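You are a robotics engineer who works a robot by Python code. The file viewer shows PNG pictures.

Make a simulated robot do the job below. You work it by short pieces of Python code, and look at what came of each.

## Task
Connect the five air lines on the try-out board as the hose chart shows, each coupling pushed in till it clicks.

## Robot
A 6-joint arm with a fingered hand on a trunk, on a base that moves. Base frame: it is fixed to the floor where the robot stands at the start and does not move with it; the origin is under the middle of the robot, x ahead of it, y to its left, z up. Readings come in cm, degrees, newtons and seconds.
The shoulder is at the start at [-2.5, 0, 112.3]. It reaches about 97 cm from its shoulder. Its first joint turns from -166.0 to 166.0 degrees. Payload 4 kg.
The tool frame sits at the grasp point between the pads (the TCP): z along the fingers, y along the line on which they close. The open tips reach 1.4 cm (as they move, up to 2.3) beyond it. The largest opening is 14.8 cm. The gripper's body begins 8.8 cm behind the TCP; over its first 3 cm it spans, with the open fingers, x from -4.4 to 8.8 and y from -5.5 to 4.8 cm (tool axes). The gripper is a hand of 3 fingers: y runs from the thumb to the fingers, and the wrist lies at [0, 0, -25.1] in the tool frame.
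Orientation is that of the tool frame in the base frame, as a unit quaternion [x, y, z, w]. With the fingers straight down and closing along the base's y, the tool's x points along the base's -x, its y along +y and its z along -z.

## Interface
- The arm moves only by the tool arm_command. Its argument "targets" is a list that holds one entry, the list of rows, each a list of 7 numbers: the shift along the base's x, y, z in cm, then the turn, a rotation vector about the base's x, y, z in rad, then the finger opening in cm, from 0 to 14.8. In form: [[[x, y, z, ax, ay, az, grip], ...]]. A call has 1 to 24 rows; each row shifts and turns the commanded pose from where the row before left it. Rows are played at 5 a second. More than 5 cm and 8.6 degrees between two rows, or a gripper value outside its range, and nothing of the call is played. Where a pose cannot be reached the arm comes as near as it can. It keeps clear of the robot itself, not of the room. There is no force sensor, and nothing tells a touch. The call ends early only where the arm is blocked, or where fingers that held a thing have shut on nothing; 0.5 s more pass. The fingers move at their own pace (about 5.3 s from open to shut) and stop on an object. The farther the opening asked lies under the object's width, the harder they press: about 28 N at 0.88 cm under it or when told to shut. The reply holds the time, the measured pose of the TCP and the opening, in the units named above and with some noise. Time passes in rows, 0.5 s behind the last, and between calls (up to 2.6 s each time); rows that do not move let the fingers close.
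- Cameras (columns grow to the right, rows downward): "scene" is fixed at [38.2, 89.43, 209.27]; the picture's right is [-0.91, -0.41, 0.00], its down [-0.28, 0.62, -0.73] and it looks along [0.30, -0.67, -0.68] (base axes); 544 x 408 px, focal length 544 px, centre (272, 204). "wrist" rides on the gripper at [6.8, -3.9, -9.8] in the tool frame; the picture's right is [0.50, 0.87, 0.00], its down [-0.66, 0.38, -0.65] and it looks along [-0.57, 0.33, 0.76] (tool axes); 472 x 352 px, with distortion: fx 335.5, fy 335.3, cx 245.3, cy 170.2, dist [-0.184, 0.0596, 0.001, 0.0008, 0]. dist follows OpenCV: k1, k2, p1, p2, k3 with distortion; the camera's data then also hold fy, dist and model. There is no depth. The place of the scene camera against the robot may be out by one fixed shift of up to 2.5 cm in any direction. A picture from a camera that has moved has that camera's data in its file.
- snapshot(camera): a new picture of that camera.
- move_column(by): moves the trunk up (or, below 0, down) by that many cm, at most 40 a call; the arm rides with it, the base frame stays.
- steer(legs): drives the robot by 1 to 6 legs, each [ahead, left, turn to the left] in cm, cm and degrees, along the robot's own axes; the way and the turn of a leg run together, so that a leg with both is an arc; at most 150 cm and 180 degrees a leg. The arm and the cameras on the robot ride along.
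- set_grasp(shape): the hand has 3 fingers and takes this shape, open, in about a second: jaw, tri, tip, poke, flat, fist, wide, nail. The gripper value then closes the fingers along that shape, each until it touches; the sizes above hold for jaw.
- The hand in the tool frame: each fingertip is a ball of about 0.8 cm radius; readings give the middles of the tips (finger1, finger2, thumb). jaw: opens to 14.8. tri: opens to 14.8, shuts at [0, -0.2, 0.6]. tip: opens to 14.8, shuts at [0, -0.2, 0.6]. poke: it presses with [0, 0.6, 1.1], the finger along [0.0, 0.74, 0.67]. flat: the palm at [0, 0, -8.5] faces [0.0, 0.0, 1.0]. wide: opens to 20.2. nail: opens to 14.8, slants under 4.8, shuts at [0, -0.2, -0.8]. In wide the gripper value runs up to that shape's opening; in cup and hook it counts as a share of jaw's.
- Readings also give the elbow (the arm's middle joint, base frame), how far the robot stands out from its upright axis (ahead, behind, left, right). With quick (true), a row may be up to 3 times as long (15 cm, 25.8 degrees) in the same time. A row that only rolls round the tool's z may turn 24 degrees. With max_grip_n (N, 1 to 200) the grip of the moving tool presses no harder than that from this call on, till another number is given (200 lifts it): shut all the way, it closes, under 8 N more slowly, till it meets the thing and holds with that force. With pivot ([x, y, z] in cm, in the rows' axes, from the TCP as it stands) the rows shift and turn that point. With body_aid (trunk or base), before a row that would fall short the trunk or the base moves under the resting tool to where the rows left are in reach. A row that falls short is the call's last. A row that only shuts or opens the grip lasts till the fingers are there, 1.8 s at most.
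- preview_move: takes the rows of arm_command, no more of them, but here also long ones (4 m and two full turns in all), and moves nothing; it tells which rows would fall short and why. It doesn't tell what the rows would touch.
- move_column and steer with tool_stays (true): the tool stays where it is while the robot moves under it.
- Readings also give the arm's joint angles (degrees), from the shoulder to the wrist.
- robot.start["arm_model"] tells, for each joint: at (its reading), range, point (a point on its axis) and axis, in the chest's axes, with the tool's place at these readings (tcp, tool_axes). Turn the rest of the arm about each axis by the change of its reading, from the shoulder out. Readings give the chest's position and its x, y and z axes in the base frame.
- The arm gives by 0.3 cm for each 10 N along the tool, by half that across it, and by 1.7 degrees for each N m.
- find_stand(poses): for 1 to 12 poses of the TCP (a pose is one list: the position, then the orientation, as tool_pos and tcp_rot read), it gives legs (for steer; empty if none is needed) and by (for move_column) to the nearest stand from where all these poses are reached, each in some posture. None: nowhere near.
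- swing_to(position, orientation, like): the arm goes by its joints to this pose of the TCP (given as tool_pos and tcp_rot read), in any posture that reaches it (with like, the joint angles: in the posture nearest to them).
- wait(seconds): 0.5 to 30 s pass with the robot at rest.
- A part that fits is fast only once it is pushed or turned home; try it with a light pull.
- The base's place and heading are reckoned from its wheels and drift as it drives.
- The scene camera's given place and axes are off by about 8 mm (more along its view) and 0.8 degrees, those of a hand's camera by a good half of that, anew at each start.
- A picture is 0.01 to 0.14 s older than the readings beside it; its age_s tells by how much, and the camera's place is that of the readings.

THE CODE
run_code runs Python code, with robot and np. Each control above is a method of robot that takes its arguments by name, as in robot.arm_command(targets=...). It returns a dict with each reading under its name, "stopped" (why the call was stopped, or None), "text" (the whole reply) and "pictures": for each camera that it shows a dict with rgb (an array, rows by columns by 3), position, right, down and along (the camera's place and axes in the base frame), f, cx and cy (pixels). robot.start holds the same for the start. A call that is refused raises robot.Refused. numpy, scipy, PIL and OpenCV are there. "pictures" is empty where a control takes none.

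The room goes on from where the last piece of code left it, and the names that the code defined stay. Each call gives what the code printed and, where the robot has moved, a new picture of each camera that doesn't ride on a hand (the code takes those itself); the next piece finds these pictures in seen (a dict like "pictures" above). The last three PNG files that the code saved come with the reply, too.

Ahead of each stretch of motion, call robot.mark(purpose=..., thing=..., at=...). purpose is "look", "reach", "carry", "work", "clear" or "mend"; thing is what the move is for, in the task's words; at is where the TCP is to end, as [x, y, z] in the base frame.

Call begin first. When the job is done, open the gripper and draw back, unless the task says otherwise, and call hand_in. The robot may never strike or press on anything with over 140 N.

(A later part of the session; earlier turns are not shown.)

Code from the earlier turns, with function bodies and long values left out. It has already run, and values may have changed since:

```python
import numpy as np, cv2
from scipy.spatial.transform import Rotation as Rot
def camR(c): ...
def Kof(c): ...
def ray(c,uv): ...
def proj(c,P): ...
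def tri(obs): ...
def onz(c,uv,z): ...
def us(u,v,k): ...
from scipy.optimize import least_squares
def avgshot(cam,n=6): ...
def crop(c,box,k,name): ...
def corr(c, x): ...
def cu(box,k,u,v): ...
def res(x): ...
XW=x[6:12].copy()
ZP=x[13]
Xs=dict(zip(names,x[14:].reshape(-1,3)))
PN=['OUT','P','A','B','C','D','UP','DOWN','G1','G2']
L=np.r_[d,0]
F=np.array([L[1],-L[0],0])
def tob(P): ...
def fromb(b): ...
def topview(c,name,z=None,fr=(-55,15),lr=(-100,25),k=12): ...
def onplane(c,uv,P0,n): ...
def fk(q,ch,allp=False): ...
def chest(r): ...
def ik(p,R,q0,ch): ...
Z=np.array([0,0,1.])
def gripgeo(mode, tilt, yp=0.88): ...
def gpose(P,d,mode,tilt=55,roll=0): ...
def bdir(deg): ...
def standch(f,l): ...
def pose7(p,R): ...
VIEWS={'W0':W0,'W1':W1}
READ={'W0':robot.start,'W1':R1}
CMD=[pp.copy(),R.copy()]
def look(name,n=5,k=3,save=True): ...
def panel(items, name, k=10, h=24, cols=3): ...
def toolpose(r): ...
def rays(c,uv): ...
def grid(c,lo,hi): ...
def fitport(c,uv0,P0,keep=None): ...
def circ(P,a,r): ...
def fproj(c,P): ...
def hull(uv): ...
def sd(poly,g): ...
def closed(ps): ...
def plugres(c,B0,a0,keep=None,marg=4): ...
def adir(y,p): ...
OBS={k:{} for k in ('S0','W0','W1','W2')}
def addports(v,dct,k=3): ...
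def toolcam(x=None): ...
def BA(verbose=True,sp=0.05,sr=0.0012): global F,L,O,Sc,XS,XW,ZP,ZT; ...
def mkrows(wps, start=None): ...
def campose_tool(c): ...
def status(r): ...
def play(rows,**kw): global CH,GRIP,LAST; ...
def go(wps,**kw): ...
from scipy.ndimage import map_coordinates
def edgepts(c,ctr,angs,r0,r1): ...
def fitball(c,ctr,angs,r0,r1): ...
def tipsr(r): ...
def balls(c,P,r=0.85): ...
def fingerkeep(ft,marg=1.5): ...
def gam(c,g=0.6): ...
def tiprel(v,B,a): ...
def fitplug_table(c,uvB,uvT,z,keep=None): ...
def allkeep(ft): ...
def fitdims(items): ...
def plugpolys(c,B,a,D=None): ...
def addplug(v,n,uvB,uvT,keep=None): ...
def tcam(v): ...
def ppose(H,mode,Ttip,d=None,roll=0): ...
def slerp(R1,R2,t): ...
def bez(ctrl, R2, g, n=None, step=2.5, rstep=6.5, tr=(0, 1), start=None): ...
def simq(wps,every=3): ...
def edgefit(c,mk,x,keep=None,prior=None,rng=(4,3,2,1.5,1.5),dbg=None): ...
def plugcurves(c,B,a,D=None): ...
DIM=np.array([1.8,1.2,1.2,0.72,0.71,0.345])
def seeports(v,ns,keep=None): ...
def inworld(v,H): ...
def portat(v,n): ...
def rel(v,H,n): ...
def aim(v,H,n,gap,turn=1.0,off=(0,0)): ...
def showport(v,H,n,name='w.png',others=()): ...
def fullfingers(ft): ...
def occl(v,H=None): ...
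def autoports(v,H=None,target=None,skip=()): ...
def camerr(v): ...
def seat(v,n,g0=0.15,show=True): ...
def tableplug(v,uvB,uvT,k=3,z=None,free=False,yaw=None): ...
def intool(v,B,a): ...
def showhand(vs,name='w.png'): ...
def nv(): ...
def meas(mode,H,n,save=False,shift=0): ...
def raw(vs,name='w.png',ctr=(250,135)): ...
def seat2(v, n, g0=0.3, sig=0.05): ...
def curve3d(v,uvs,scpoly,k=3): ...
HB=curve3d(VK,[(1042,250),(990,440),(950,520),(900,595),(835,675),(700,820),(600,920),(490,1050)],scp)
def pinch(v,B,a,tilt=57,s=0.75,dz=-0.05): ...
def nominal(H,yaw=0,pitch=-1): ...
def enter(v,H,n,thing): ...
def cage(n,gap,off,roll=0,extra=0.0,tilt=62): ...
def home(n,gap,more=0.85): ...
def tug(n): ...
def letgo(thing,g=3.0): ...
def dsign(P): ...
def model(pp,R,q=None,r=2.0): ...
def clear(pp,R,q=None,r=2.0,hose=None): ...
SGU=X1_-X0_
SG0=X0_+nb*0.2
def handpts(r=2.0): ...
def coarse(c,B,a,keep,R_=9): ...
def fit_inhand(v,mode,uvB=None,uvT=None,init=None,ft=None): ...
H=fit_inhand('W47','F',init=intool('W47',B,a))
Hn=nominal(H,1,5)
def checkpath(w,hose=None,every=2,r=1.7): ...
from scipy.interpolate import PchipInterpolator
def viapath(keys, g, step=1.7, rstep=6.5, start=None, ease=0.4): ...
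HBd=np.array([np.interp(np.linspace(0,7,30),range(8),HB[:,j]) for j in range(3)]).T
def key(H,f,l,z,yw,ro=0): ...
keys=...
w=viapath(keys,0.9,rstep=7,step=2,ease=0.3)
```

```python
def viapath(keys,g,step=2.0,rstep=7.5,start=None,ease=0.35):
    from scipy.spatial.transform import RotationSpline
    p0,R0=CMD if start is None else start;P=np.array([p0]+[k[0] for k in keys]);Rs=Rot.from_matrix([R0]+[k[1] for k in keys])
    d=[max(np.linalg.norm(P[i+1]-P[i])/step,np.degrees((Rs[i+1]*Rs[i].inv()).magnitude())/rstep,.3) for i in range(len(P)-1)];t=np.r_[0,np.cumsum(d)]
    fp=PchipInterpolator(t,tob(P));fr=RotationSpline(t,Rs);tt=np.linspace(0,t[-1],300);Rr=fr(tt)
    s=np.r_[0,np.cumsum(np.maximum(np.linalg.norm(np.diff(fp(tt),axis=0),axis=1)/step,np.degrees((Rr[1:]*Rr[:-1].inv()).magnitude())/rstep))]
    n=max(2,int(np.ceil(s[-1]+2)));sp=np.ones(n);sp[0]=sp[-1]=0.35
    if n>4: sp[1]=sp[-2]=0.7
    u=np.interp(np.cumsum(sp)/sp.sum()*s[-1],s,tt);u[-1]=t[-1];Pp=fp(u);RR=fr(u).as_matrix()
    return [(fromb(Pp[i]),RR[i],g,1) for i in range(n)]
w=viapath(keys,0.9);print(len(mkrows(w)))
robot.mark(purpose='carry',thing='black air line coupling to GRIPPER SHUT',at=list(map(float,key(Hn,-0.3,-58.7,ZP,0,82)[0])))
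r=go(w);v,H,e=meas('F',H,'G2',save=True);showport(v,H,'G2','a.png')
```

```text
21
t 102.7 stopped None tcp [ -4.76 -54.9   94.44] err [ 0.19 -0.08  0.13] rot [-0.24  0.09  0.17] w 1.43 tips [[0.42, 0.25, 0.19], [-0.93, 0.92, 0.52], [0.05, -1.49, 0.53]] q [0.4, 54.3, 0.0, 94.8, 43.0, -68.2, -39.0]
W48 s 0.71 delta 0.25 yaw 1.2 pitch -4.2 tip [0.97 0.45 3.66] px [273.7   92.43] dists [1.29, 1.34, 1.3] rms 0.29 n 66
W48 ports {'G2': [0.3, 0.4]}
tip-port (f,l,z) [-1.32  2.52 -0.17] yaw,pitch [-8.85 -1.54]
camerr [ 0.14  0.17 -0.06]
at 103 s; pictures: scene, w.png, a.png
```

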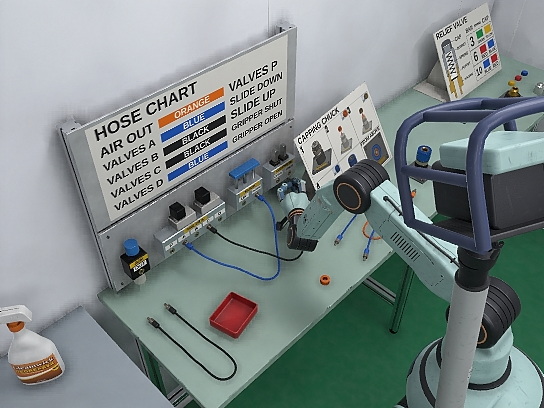

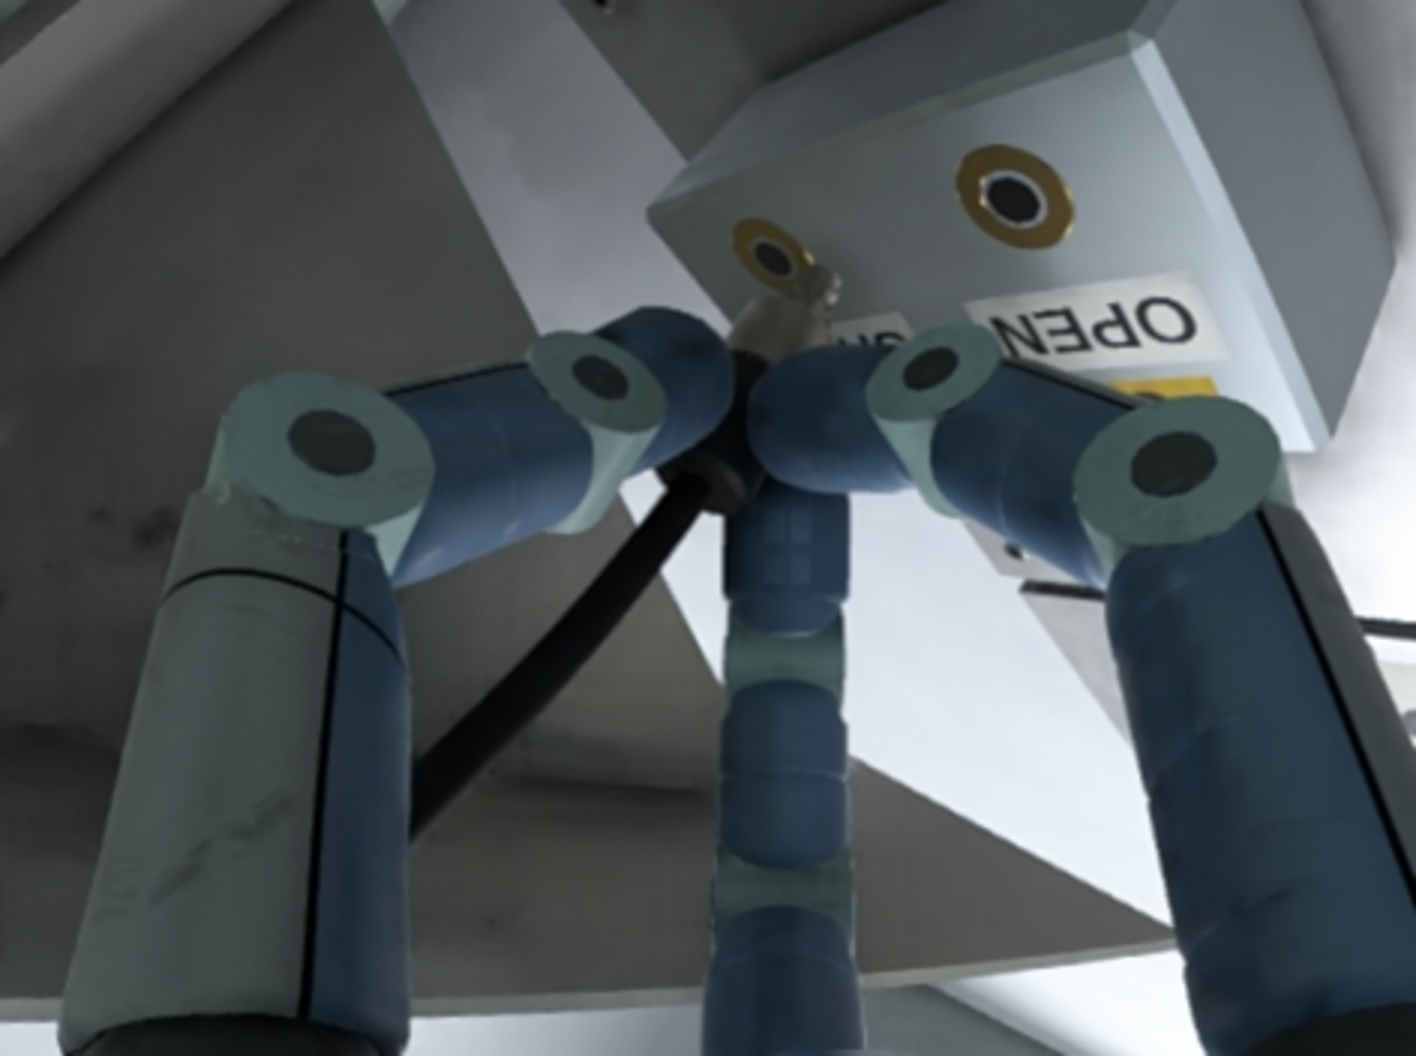

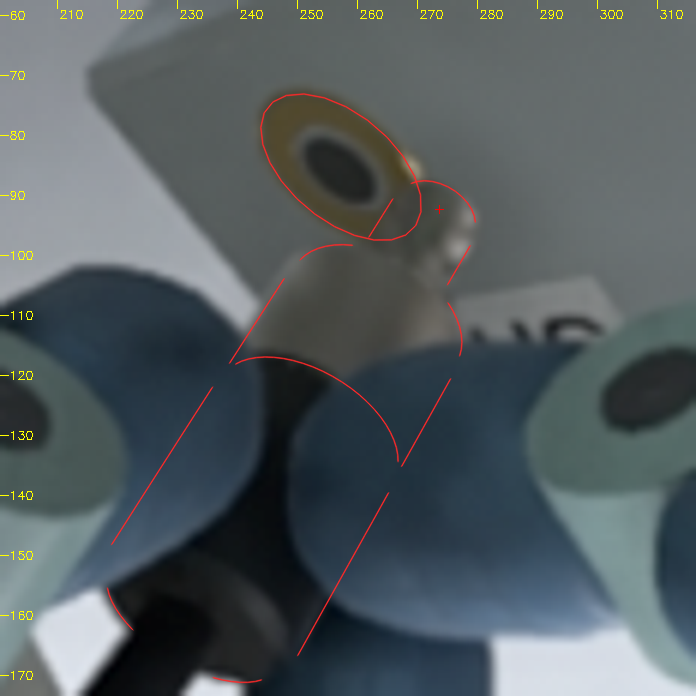

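```python
OBS[v]['G1']=fitport(corr(VIEWS[v],XW),us(1013,197,3),Xs['G1'])
for k in('W11','W20','W10','W19','W40'): OBS[k]={}
BA(False);print({n:tob(Xs[n]).round(2).tolist() for n in PN[6:]})
H=fit_inhand(v,'F',init=H)
c=corr(VIEWS[v],XW);print('edge px',fproj(c,[SG0+SGU*t for t in(.35,.5,.65,.8)])*3)
for turn in(0,0.3,0.6,1):
    pp,R=aim(v,H,'G2',0.3,turn=turn)
    for dr in(0,4):
        dR=Rot.from_rotvec(-F*np.radians(dr)).as_matrix();p2=Xs['G2']+dR@(pp-Xs['G2'])+F*.14+L*.08;o=clear(p2,dR@R,None,1.5);print(turn,dr,'sign %.2f table %.2f'%(o['f2'][0],o['cam'][1]))
S=model(pp,R,None,1.5)['f2'];print([round(float(dsign(P)[0]-r_),1) for P,r_ in S])
```

```text
cost 21.5 n 144 XW [-0.42  0.31 -0.35] [0.04 0.05 0.05] [ 0.14 -0.08  0.08] [0.08 0.08 0.08] ZT,ZP [85.71 94.16] [0.09 0.05] yaw -21.59 O [108.28  17.35   0.  ] odo [-0.14 -0.19] -0.07
{'UP': [-0.0, -38.28, 94.16], 'DOWN': [-0.01, -43.73, 94.16], 'G1': [0.0, -53.33, 94.17], 'G2': [0.0, -58.73, 94.15]}
W48 s 0.70 delta 0.25 yaw 1.3 pitch -4.1 tip [0.98 0.45 3.67] px [273.71  92.41] dists [1.29, 1.34, 1.3] rms 0.29 n 65
edge px [[ 292.29 1006.65]
 [ 612.69  996.72]
 [ 851.02  978.89]
 [1025.91  959.89]]
tip-port (f,l,z) [-1.31  2.52 -0.16] yaw,pitch [-8.72 -1.66]
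0 0 sign 0.20 table 1.55
0 4 sign 0.43 table 0.70
tip-port (f,l,z) [-1.31  2.52 -0.16] yaw,pitch [-8.72 -1.66]
0.3 0 sign -0.16 table 1.47
0.3 4 sign 0.14 table 0.65
tip-port (f,l,z) [-1.31  2.52 -0.16] yaw,pitch [-8.72 -1.66]
0.6 0 sign -0.57 table 1.39
0.6 4 sign -0.30 table 0.60
tip-port (f,l,z) [-1.31  2.52 -0.16] yaw,pitch [-8.72 -1.66]
1 0 sign -0.89 table 1.27
1 4 sign -0.77 table 0.53
[6.4, 6.0, 5.6, 5.2, 4.8, 4.4, 4.4, 3.6, 2.9, 2.2, 1.4, 0.7, 0.7, 0.1, -0.4, -1.0, -0.9, 0.0, 0.0, 1.1, 2.1, 3.2, 4.2, 5.3]
at 103 s; pictures: none, as the robot has not moved
```

```python
pp,R=aim(v,H,'G2',0.33,turn=0.35);dR=Rot.from_rotvec(-F*np.radians(2.5)).as_matrix();pp=Xs['G2']+dR@(pp-Xs['G2']);R=dR@R
r=go(viapath([(pp+L*1.3-F*0.15,slerp(CMD[1],R,.5)),(pp,R)],0.9,step=1.0));v,H,e=meas('F',H,'G2',save=True);showport(v,H,'G2','a.png')
```

```text
tip-port (f,l,z) [-1.31  2.52 -0.16] yaw,pitch [-8.72 -1.66]
t 104.0 stopped None tcp [ -3.94 -57.34  94.31] err [ 0.1   0.2  -0.08] rot [ 0.18 -0.11  0.1 ] w 1.43 tips [[0.42, 0.25, 0.19], [-1.03, 0.86, 0.52], [0.05, -1.49, 0.53]] q [4.3, 55.6, 0.0, 93.7, 35.6, -68.1, -37.4]
W49 s 0.66 delta 0.25 yaw 1.2 pitch -3.6 tip [0.96 0.44 3.69] px [273.38  92.35] dists [1.34, 1.33, 1.31] rms 0.23 n 68
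W49 ports {'G2': [-1.5, 0.5]}
tip-port (f,l,z) [-0.24 -0.12 -0.03] yaw,pitch [-5.38 -0.51]
camerr [ 0.22 -0.05 -0.1 ]
at 104 s; pictures: scene, w.png, a.png
```

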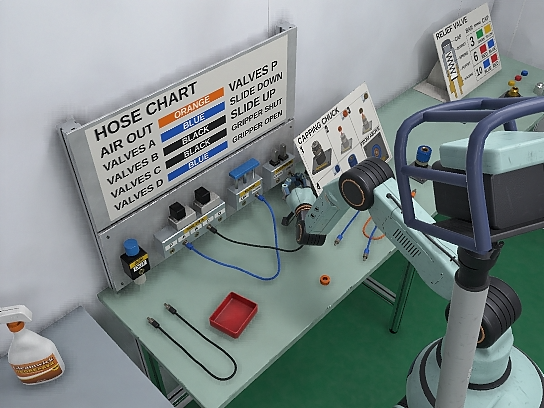

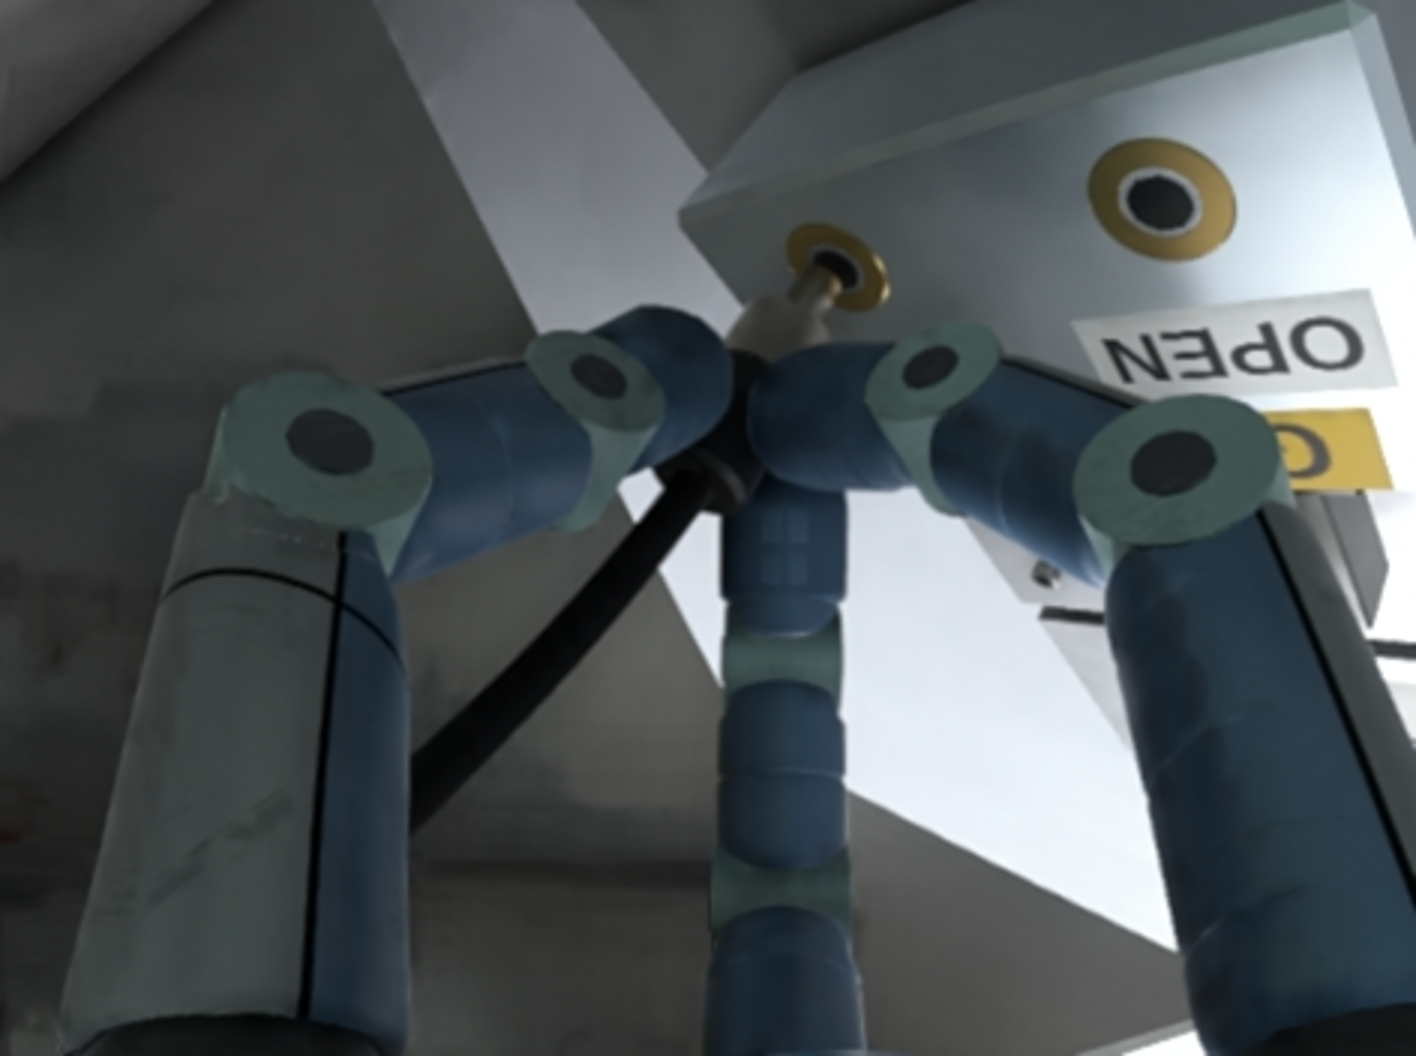

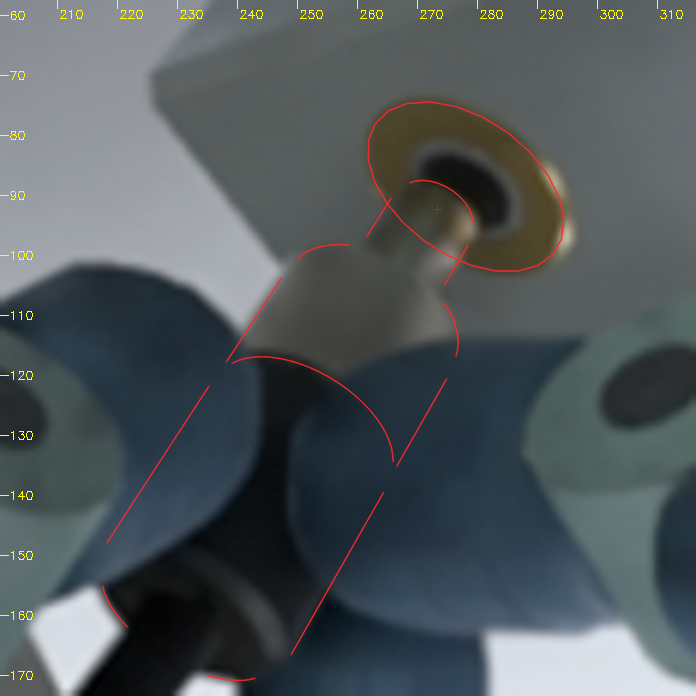

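```python
pp,R=aim(v,H,'G2',0.05,turn=0.0001)
robot.mark(purpose='work',thing='black coupling into GRIPPER SHUT',at=list(map(float,pp+F*1.3)))
r=go([(pp,R,0.9,2),(pp+F*1.15-L*0.17,R,0.9,4)]);v=nv();look(v,save=False);camerr(v);t=seat2(v,'G2',0.5);panel([t,t[:2]],'w.png',k=5,h=50)
for tilt in(50,52,54):
    up=Rot.from_rotvec(-F*np.radians(84.5)).apply(Z);p_,R_=gpose(Xs['G2']-F*2.8-up*0.58,F,'F',tilt,84.5);o=clear(p_,R_,None,2.05);print(tilt,o['f2'][0],o['cam'][1],o['f1'][2])
```

```text
tip-port (f,l,z) [-0.24 -0.12 -0.03] yaw,pitch [-5.38 -0.51]
t 106.1 stopped None tcp [ -2.91 -57.47  94.3 ] err [-0.2   0.12 -0.11] rot [ 0.18  0.09 -0.1 ] w 1.49 tips [[0.42, 0.25, 0.19], [-1.01, 0.78, 0.42], [0.05, -1.49, 0.53]] q [4.2, 56.3, 0.0, 91.3, 36.2, -66.7, -38.6]
camerr [-0.23  0.14  0.09]
W50 G2 gap 0.61 yaw,pitch [-5.13 -0.33] rms 0.47 41 port shift [ 0.   -0.07  0.21]
 tips s,l,up [[0.99, 1.39, 0.16], [0.65, 0.33, 1.23], [0.67, 0.33, -1.28]]
50 0.5684589437365457 0.9097713258318549 0.20188228148091547
52 0.3088187939887741 0.8917015666164758 0.2824601706826789
54 0.05887836319527828 0.8723573696346705 0.3651878162083263
at 106 s; pictures: scene, w.png
```

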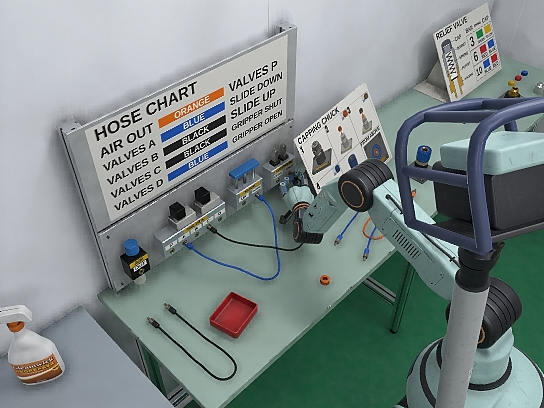

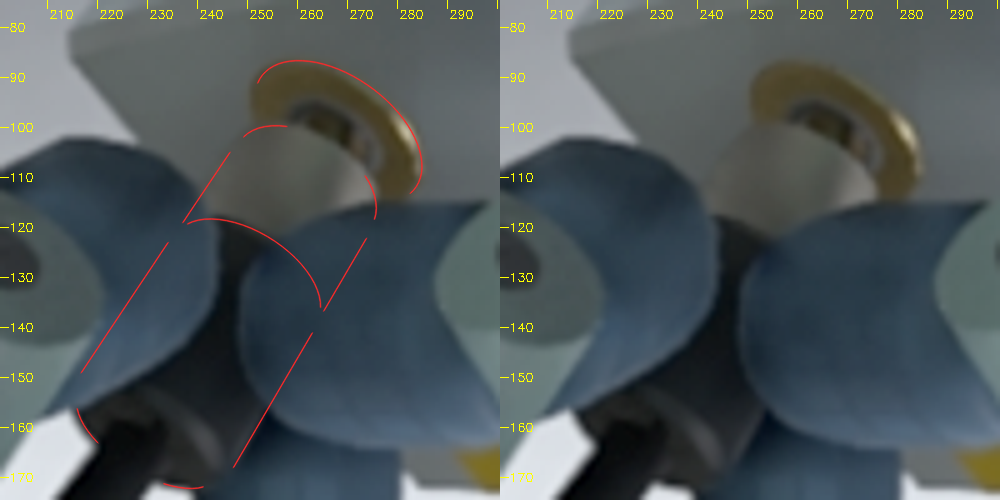

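```python
v=cage('G2',0.5,(0.16,0.08,-0.03),roll=84.5,extra=0.25,tilt=53);panel([cage.t,cage.t[:2]],'w.png',k=5,h=50)
```

```text
t 108.4 stopped None tcp [ -2.7  -58.35  94.18] err [ 0.2  -0.02  0.  ] rot [-0.11 -0.3  -0.03] w 2.62 tips [[1.82, 1.08, 0.53], [-1.73, 0.95, 0.69], [0.04, -2.0, 0.45]] q [5.1, 56.3, 0.0, 91.0, 35.4, -65.7, -39.2]
camerr [0.27 0.09 0.02]
W51 G2 gap 0.40 yaw,pitch [-0.06 -0.1 ] rms 0.15 81 port shift [0.   0.2  0.01]
 tips s,l,up [[2.45, 1.65, 0.19], [0.69, -1.1, 1.6], [0.54, -0.59, -1.81]]
at 109 s; pictures: scene, w.png
```

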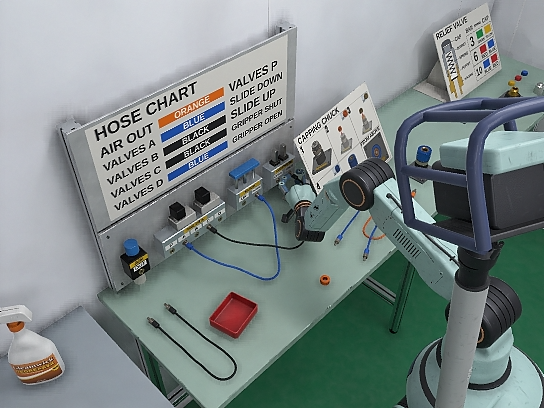

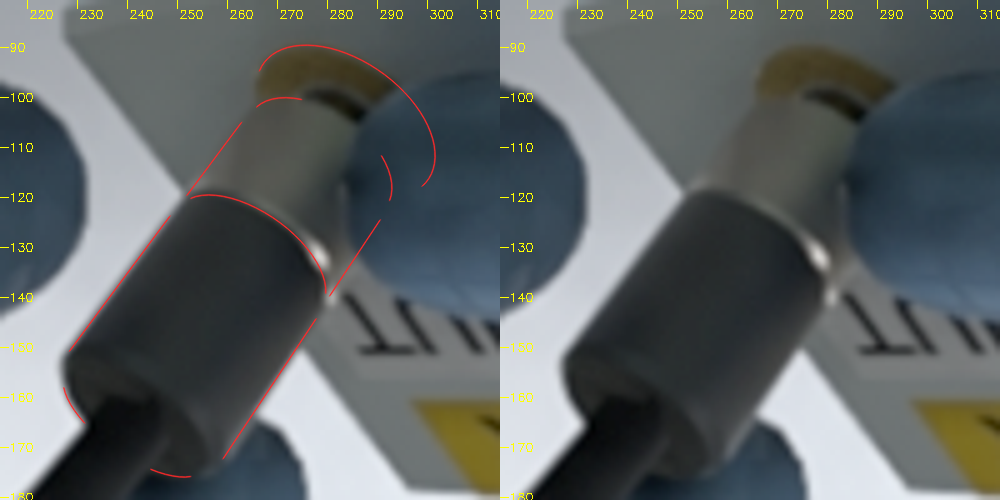

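```python
v=home('G2',0.45);panel([home.t,home.t[:2]],'w.png',k=5,h=50)
if seat2.gap<0.08: ok=tug('G2')
```

```text
t 113.7 stopped None tcp [ -2.39 -58.05  94.25] err [-0.79  0.28  0.07] rot [-0.15 -0.14  0.27] w 1.66 tips [[1.15, 0.71, 0.39], [-1.19, 0.48, 0.45], [0.04, -1.4, 0.5]] q [4.9, 56.8, 0.0, 89.7, 35.7, -64.9, -40.0]
camerr [-0.82  0.18 -0.  ]
W52 G2 gap -0.35 yaw,pitch [-0.   -4.59] rms 0.26 27 port shift [-0.   -0.11  0.03]
 tips s,l,up [[1.33, 1.52, 0.0], [0.04, -0.31, 0.71], [0.33, -0.03, -1.5]]
t 114.6 stopped None tcp [ -2.49 -58.2   94.3 ] err [0.12 0.13 0.12] rot [-0.19 -0.16  0.46] w 1.6 tips [[1.3, 0.68, 0.48], [-1.17, 0.49, 0.54], [0.03, -1.34, 0.55]] q [5.1, 56.5, 0.0, 90.6, 35.0, -65.5, -39.2]
camerr [ 0.08  0.16 -0.07]
W53 G2 gap -0.34 yaw,pitch [ 0.31 -4.77] rms 0.41 27 port shift [-0.   -0.08 -0.01]
 tips s,l,up [[1.4, 1.54, -0.11], [0.04, -0.37, 0.67], [0.31, -0.07, -1.47]]
TUG G2 False 0.1
at 115 s; pictures: scene, w.png, t.png
```

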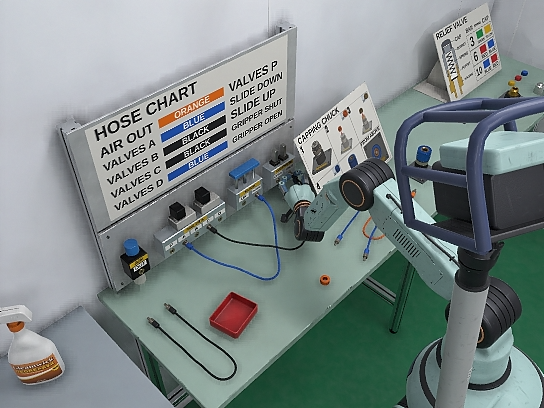

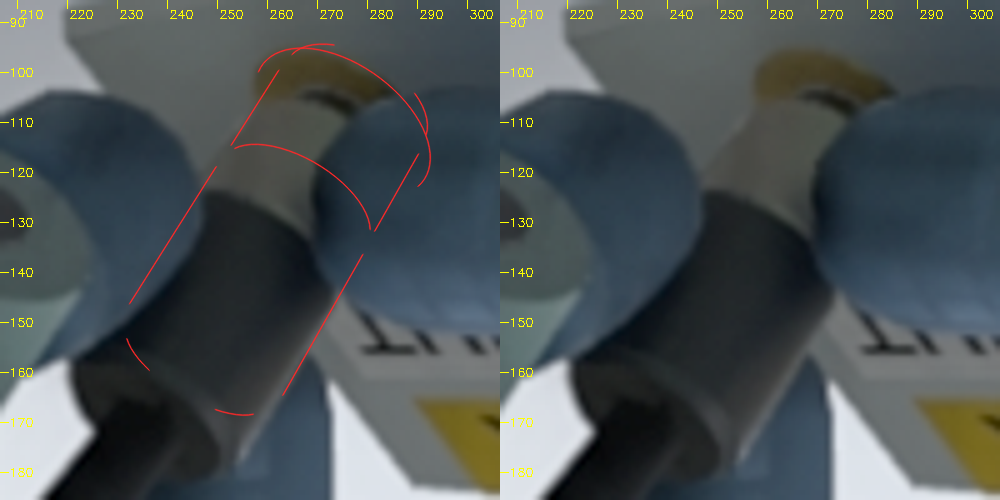

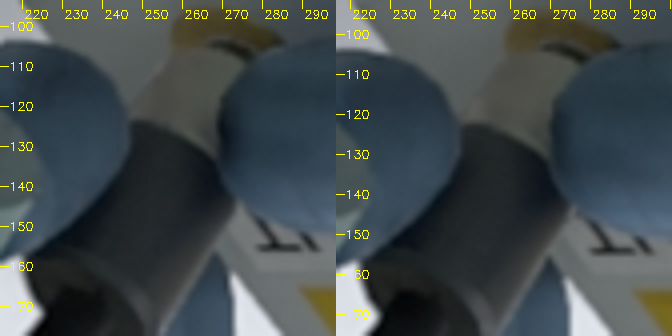

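```python
import io,contextlib
_seat2=seat2
def escore(c,cs,keep):
    I=255*(c['rgb']/255.)**0.7;I=np.concatenate([I.mean(-1,keepdims=True),2*(I-I.mean(-1,keepdims=True))],-1)
    P=np.vstack(cs);t=np.vstack([np.gradient(k,axis=0) for k in cs]);t/=np.linalg.norm(t,axis=1)[:,None];n=np.c_[t[:,1],-t[:,0]]
    def sm(Q): return np.stack([map_coordinates(I[...,k],[Q[:,1],Q[:,0]],order=1,mode='nearest') for k in range(4)],-1)
    gn=np.linalg.norm(sm(P+n)-sm(P-n),axis=1)/2;gt=np.linalg.norm(sm(P+t)-sm(P-t),axis=1)/2
    return np.where(keep(P),np.clip(gn-1.5*gt,0,8),2.0).sum()
def seat2(v,n,g0=None,sig=0.05):
    best=None;kf=fingerkeep(READ[v]['fingertips'])[0]
    for g in(-0.12,0.1,0.3,0.5,0.7):
        with contextlib.redirect_stdout(io.StringIO()) as f: t=_seat2(v,n,g,sig)
        s=escore(VIEWS[v],t[2][:-1],kf)
        if best is None or s>best[0]: best=(s,t,f.getvalue(),seat2.gap)
    print(best[2],end='');seat2.gap=best[3];return best[1]
ts=[seat2(v_,'G2',sig=0.15) for v_ in('W50','W51','W52','W53')]
for v_,n in(('W28','DOWN'),('W29','DOWN'),('W34','A'),('W43','C')): seat2(v_,n,sig=.15)
panel(ts,'w.png',k=5,h=48,cols=2);crop(gam(VIEWS['W52']),(0,0,472,352),2,'a.png')
```

```text
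W50 G2 gap 0.62 yaw,pitch [-5.2  -0.32] rms 0.45 41 port shift [ 0.   -0.07  0.21]
 tips s,l,up [[0.99, 1.38, 0.16], [0.65, 0.32, 1.23], [0.67, 0.33, -1.28]]
W51 G2 gap 0.39 yaw,pitch [ 0.06 -0.14] rms 0.17 80 port shift [0.   0.2  0.01]
 tips s,l,up [[2.45, 1.65, 0.19], [0.68, -1.1, 1.6], [0.53, -0.59, -1.81]]
W52 G2 gap 0.53 yaw,pitch [-7.42  1.67] rms 0.37 46 port shift [-0.   -0.11  0.03]
 tips s,l,up [[2.04, 1.34, 0.15], [1.08, -0.63, 0.99], [1.09, -0.34, -1.24]]
W53 G2 gap 0.52 yaw,pitch [-6.9   1.37] rms 0.45 46 port shift [-0.   -0.08 -0.01]
 tips s,l,up [[2.08, 1.38, 0.03], [1.06, -0.69, 0.95], [1.05, -0.38, -1.22]]
W28 DOWN gap 0.34 yaw,pitch [-0.61 -1.38] rms 0.45 41 port shift [0.   0.04 0.08]
 tips s,l,up [[1.52, 0.24, 1.43], [0.88, -1.08, -0.23], [0.51, 1.29, -0.12]]
W29 DOWN gap -0.04 yaw,pitch [-0.17 -1.06] rms 0.29 39 port shift [ 0.    0.03 -0.01]
 tips s,l,up [[1.31, 0.21, 1.48], [0.88, -1.05, -0.14], [0.54, 1.33, -0.02]]
W34 A gap -0.04 yaw,pitch [2.91 0.51] rms 0.30 38 port shift [ 0.   -0.02 -0.09]
 tips s,l,up [[1.3, 0.17, 1.47], [0.49, -1.05, -0.18], [0.61, 1.42, -0.06]]
W43 C gap -0.04 yaw,pitch [3.9  2.15] rms 0.20 36 port shift [-0.   -0.09 -0.12]
 tips s,l,up [[1.72, 0.19, 1.46], [0.79, -0.94, -0.25], [0.93, 1.38, -0.08]]
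at 115 s; pictures: w.png, a.png
```

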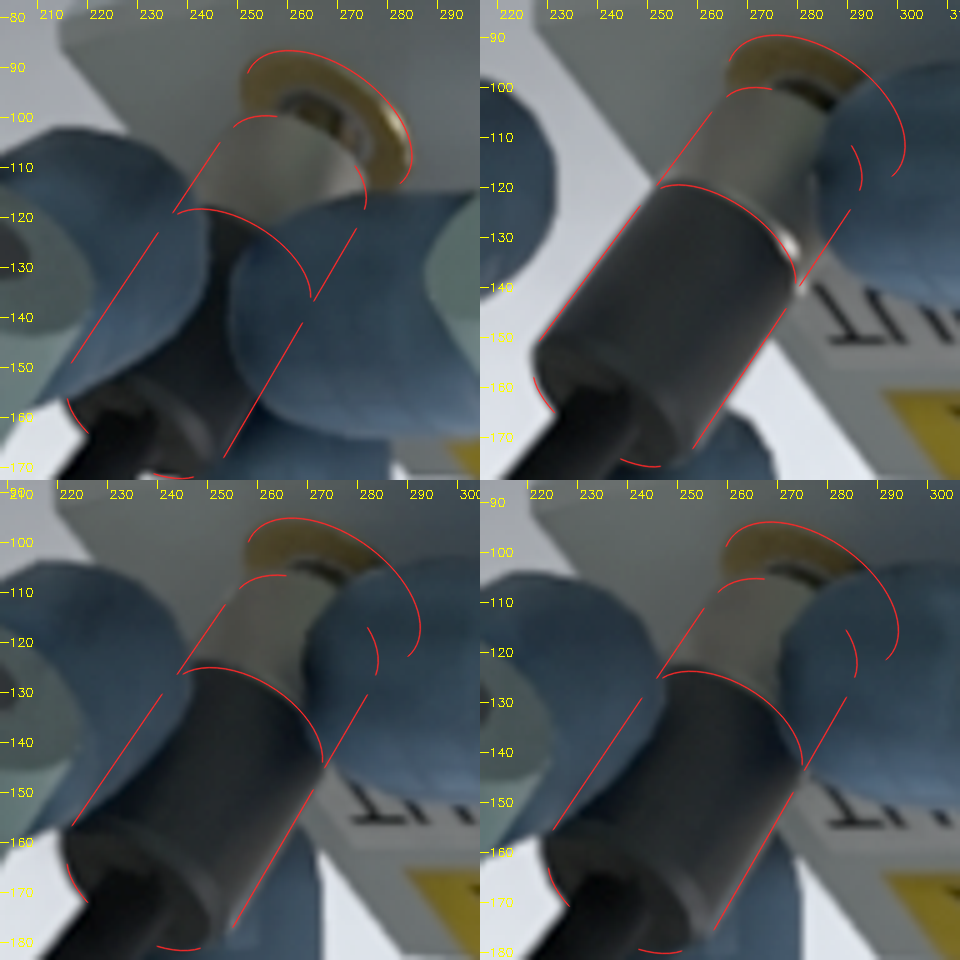

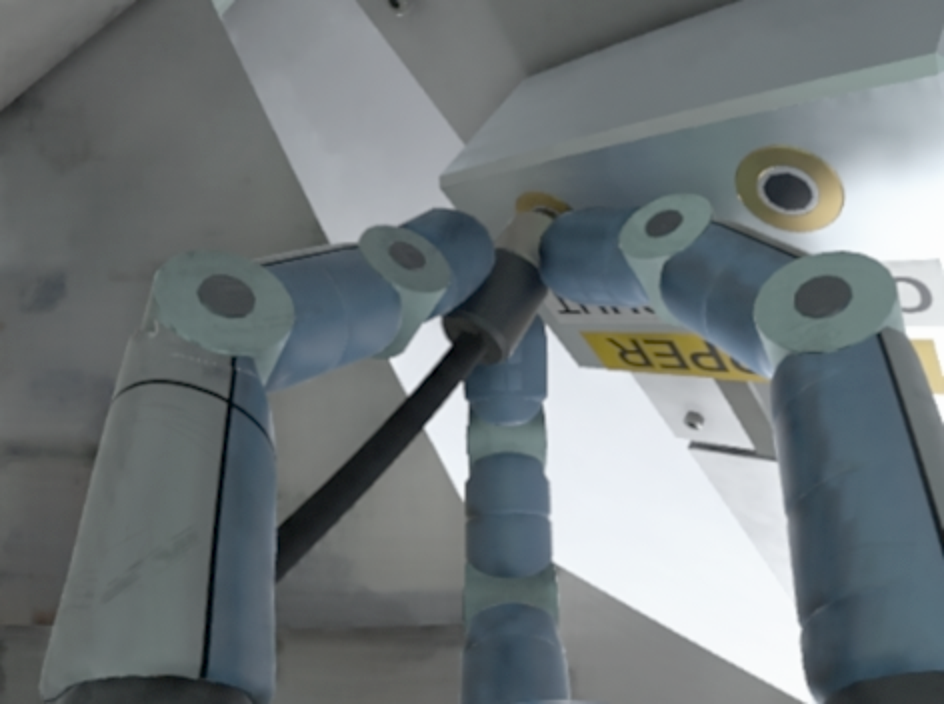

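```python
r=go([(CMD[0]-L*0.5+F*0.15+Z*0.04,CMD[1],0.0,3)]);v=nv();look(v,save=False);camerr(v);t=seat2(v,'G2',sig=.15);panel([t,t[:2]],'w.png',k=5,h=48)
print(clear(*campose_tool(VIEWS[v]),None,1.4)['f2'])
```

```text
t 115.4 stopped None tcp [ -2.53 -58.24  94.22] err [-0.08  0.59  0.  ] rot [-0.33 -0.13  0.77] w 1.64 tips [[1.3, 0.68, 0.48], [-1.09, 0.66, 0.45], [0.03, -1.34, 0.55]] q [5.4, 56.5, 0.0, 90.6, 34.3, -65.3, -38.9]
camerr [-0.1   0.62  0.07]
W54 G2 gap 0.51 yaw,pitch [-7.06  1.01] rms 0.49 45 port shift [ 0.   -0.06  0.15]
 tips s,l,up [[2.04, 1.32, 0.04], [1.03, -0.58, 1.08], [1.04, -0.45, -1.22]]
[np.float64(0.28531865948903623), np.float64(9.569492444391955), np.float64(1.7752085788837064)]
at 115 s; pictures: scene, w.png
```

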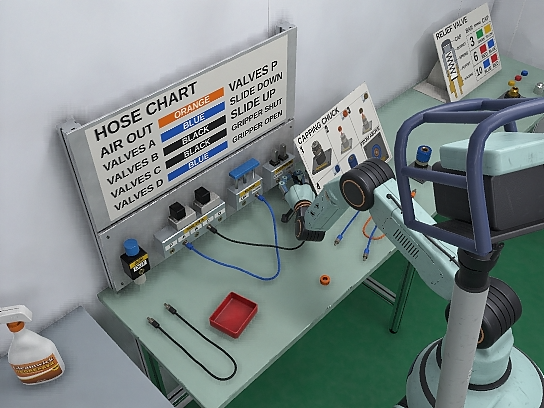

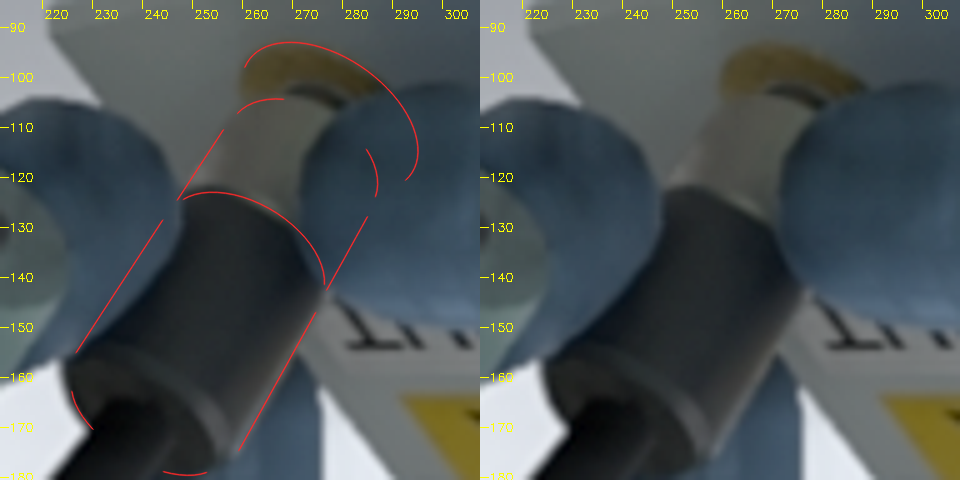

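```python
r=go([(CMD[0]+F*1.0,CMD[1],0.0,4)]);v=nv();look(v,save=False);camerr(v);t=seat2(v,'G2',sig=.15);home.t=t;panel([t,t[:2]],'w.png',k=5,h=48)
```

```text
t 116.5 stopped None tcp [ -2.26 -58.19  94.26] err [-0.81  0.64  0.04] rot [-0.22 -0.08  0.53] w 1.81 tips [[1.32, 0.62, 0.33], [-1.23, 0.51, 0.36], [0.04, -1.34, 0.53]] q [5.2, 56.9, 0.0, 89.5, 35.0, -64.6, -39.7]
camerr [-0.91  0.65 -0.08]
W55 G2 gap 0.53 yaw,pitch [-7.44  1.77] rms 0.45 43 port shift [-0.   -0.09  0.  ]
 tips s,l,up [[2.09, 1.45, -0.01], [1.06, -0.64, 1.03], [1.19, -0.37, -1.2]]
at 116 s; pictures: scene, w.png
```

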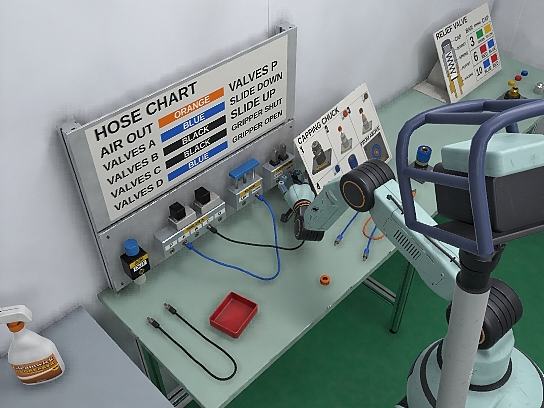

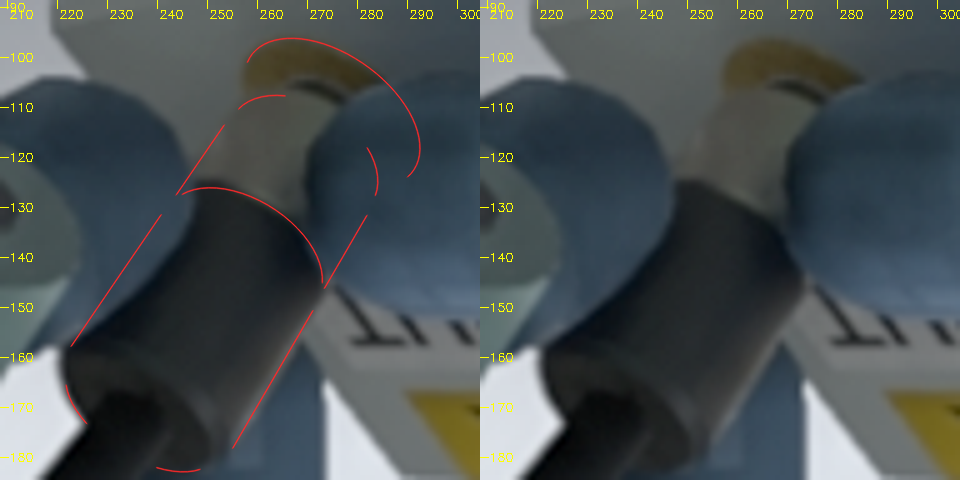

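```python
robot.mark(purpose='mend',thing='black coupling canted in GRIPPER SHUT',at=list(map(float,CMD[0]-F*0.4)))
dR=Rot.from_euler('z',-1,degrees=True).as_matrix()
r=go([(CMD[0]-F*1.15+L*0.2,dR@CMD[1],0.0,3)])
r=go([(CMD[0],CMD[1],0.0,4)],max_grip_n=4);v=nv();look(v,save=False);camerr(v);t=seat2(v,'G2',sig=.15);panel([t,t[:2]],'w.png',k=5,h=48)
print(clear(*campose_tool(VIEWS[v]),None,1.4)['f2'])
```

```text
t 117.2 stopped None tcp [ -2.54 -58.18  94.3 ] err [0.07 0.45 0.08] rot [-0.31 -0.05  0.96] w 1.76 tips [[1.34, 0.61, 0.35], [-1.06, 0.66, 0.44], [-0.01, -1.31, 0.4]] q [5.0, 56.5, 0.0, 90.3, 35.7, -65.2, -39.8]
t 118.5 stopped None tcp [ -2.47 -58.38  94.15] err [ 0.14  0.25 -0.07] rot [-0.31  0.15  0.77] w 1.72 tips [[1.46, 0.71, 0.33], [-1.13, 0.59, 0.47], [0.07, -1.52, 0.49]] q [5.0, 56.6, 0.0, 90.2, 36.1, -65.3, -40.0]
camerr [ 0.04  0.47 -0.09]
W56 G2 gap 0.51 yaw,pitch [-4.63  2.18] rms 0.51 55 port shift [ 0.    0.04 -0.  ]
 tips s,l,up [[2.06, 1.52, 0.02], [0.98, -0.6, 1.08], [0.88, -0.4, -1.34]]
[np.float64(0.4986226354613499), np.float64(9.41013974542659), np.float64(1.7979046774151821)]
at 118 s; pictures: scene, w.png
```

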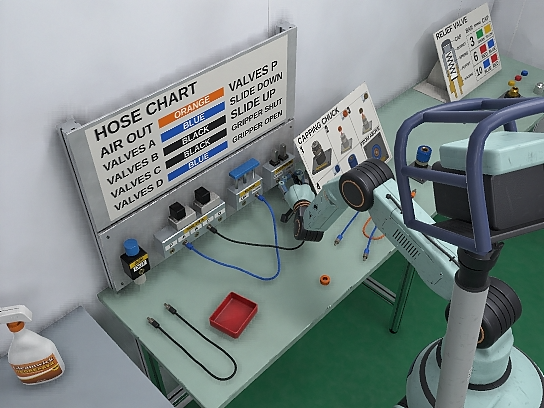

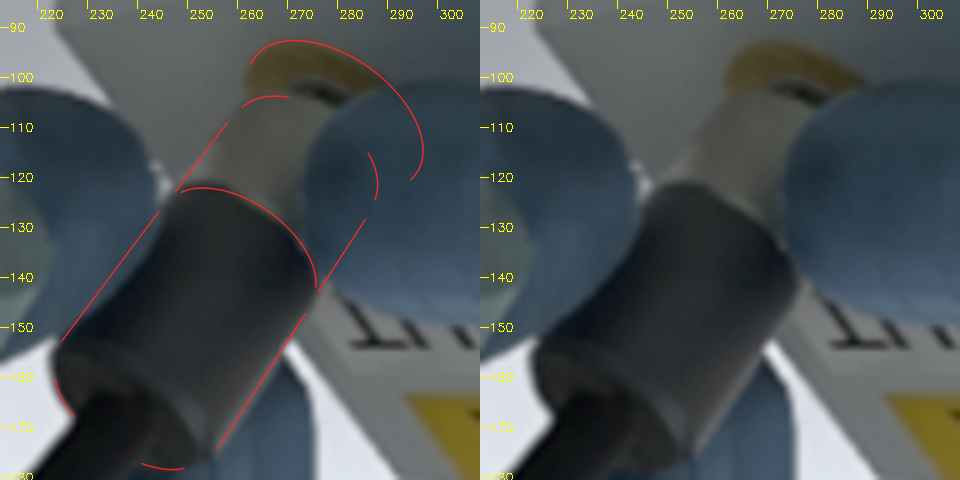

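```python
def portcam(v,n,others):
    # camera shifted so that the free ports and the target's ring agree with the map
    c=corr(VIEWS[v],XW);obs=[(Xs[m],fitport(c,fproj(c,Xs[m])[0],Xs[m])) for m in others]
    with contextlib.redirect_stdout(io.StringIO()): t=_seat2(v,n,0.4)
    U=t[2][-1];vv=c['position']-Xs[n];e2=vv-F*(vv@F);e2/=np.linalg.norm(e2);e1=np.cross(F,e2);tt=np.radians(np.linspace(-5,185,40));ring=Xs[n]+F*.05+.86*(np.cos(tt)[:,None]*e1+np.sin(tt)[:,None]*e2)
    def f(x):
        cc=dict(c,position=c['position']+x);return np.r_[np.concatenate([(fproj(cc,P)[0]-u)/.3 for P,u in obs]),(fproj(cc,ring)-U).mean(0)/.7,x/.08]
    x=least_squares(f,np.zeros(3)).x;return dict(c,position=c['position']+x),x
ts=[]
for v_ in('W51','W56'):
    c,dx=portcam(v_,'G2',['G1']);print(v_,'shift',np.array([F,L,Z])@dx,'tcp',tob(campose_tool(VIEWS[v_])[0]+dx));kf=fingerkeep(READ[v_]['fingertips'])[0];P=Xs['G2']
    col=hull(fproj(c,np.vstack([circ(P-F*s,F,.95) for s in(0.3,4.2)])))
    for yw in(4,0,-4,-8):
        def mk(x):
            a=F+L*np.tan(np.radians(yw))+Z*x[1];a/=np.linalg.norm(a);return P+L*x[2]+Z*x[3]-a*(3+x[0]),a,np.r_[DIM[:2],9,DIM[3:]]
        x=edgefit(c,mk,[0.4-yw*.012,-np.radians(yw)*.45,0,0],lambda g:kf(g)&(sd(col,g)<1),lambda x:x[2:]/0.03,rng=(3,2,1.5,1.5));B_,a_,_=mk(x)
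        cs=[fproj(c,k) for k in plugcurves(c,B_,a_)];cs=[cs[i] for i in(0,1,3,4,6,7,8,9,10)];tp,tR=campose_tool(VIEWS[v_])
        print(yw,x[0].round(2),np.degrees(x[1]).round(1),x[2:],'rms %.2f'%edgefit.rms,round(escore(c,cs,kf)),[round(float(np.linalg.norm(np.cross(w_-B_,a_))),2) for w_ in tp+dx+np.array(READ[v_]['fingertips'])@tR.T])
        if yw in(0,-8) and v_=='W51': ts.append((gam(c,.45),fproj(c,P-F*1.9)[0],cs+closed([fproj(c,circ(B_,a_,.6))])))
panel(ts,'w.png',k=7,h=46)
```

```text
W51 shift [-0.44  0.42  0.01] tcp [ -3.08 -57.83  94.21]
4 0.31 -8.9 [ 0.01 -0.01] rms 0.28 263 [2.35, 1.16, 2.27]
0 0.43 -6.1 [ 0.01 -0.01] rms 0.33 289 [2.26, 1.39, 2.11]
-4 0.53 -2.2 [0.01 0.  ] rms 0.32 207 [2.16, 1.66, 1.92]
-8 0.64 0.9 [ 0. -0.] rms 0.28 154 [2.07, 1.91, 1.78]
W56 shift [-0.32  0.39  0.07] tcp [ -2.88 -57.77  94.21]
4 0.35 -5.3 [ 0.01 -0.  ] rms 0.36 197 [2.16, 0.81, 1.68]
0 0.46 -3.7 [ 0.01 -0.  ] rms 0.15 243 [2.05, 0.86, 1.57]
-4 0.52 -0.7 [-0. -0.] rms 0.28 168 [1.94, 1.03, 1.4]
-8 0.65 2.0 [ 0. -0.] rms 0.22 164 [1.81, 1.21, 1.28]
at 118 s; pictures: w.png
```

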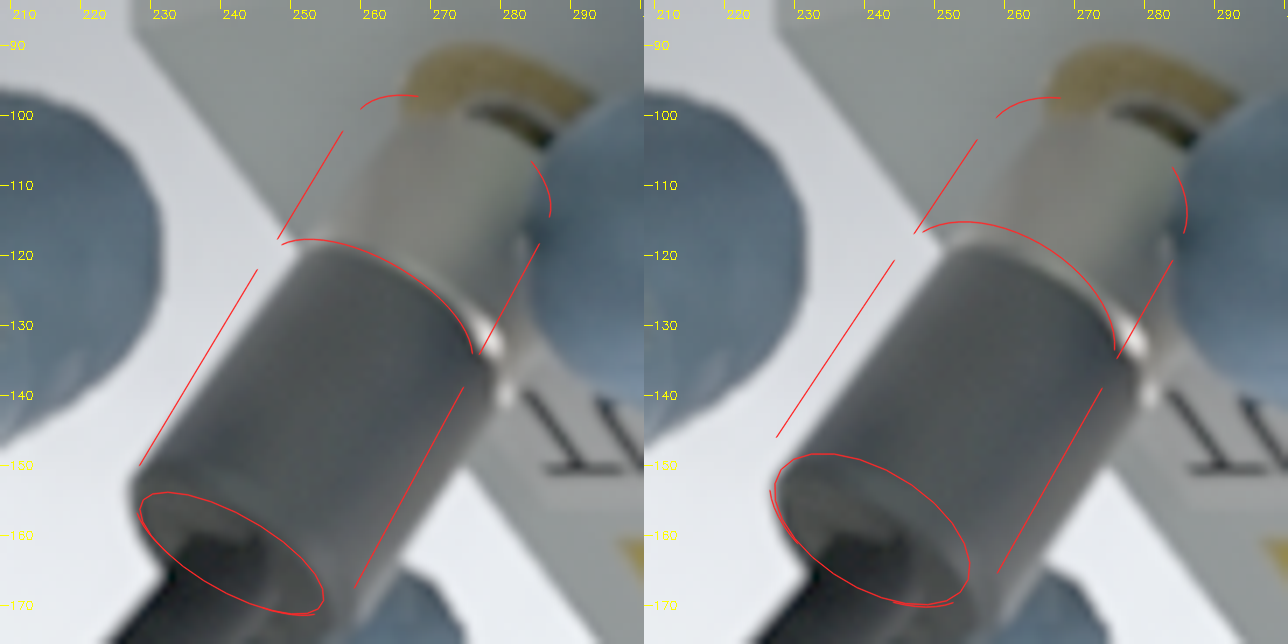

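```python
ts=[]
for v_ in('W48','W49','W50','W51','W53','W56'):
    c=corr(VIEWS[v_],XW);u0=fproj(c,Xs['G1'])[0];u=fitport(c,u0,Xs['G1']);print(v_,u0,u-u0)
    if v_ in('W49','W51','W56'): ts.append((gam(c,.7),u0,[u[None]]+closed([fproj(c,circ(Xs['G1'],F,.85))])))
panel(ts,'a.png',k=5,h=36)
ts=[]
for v_ in('W51','W56'):
    c=corr(VIEWS[v_],XW);ts.append((gam(c,.45),(265,128),closed([fproj(c,circ(Xs['G2'],F,.85)),fproj(c,circ(Xs['G2'],F,.37))])))
panel(ts,'w.png',k=7,h=48)
```

```text
W48 [336.8   65.72] [0.4  0.11]
W49 [389.54  66.36] [-3.99  0.4 ]
W50 [376.42  78.41] [-10.71  -1.53]
W51 [399.8   89.43] [-9.1  -7.74]
W53 [397.21  93.12] [-14.61  -7.59]
W56 [397.62  93.64] [-9.52 -7.32]
at 118 s; pictures: a.png, w.png
```

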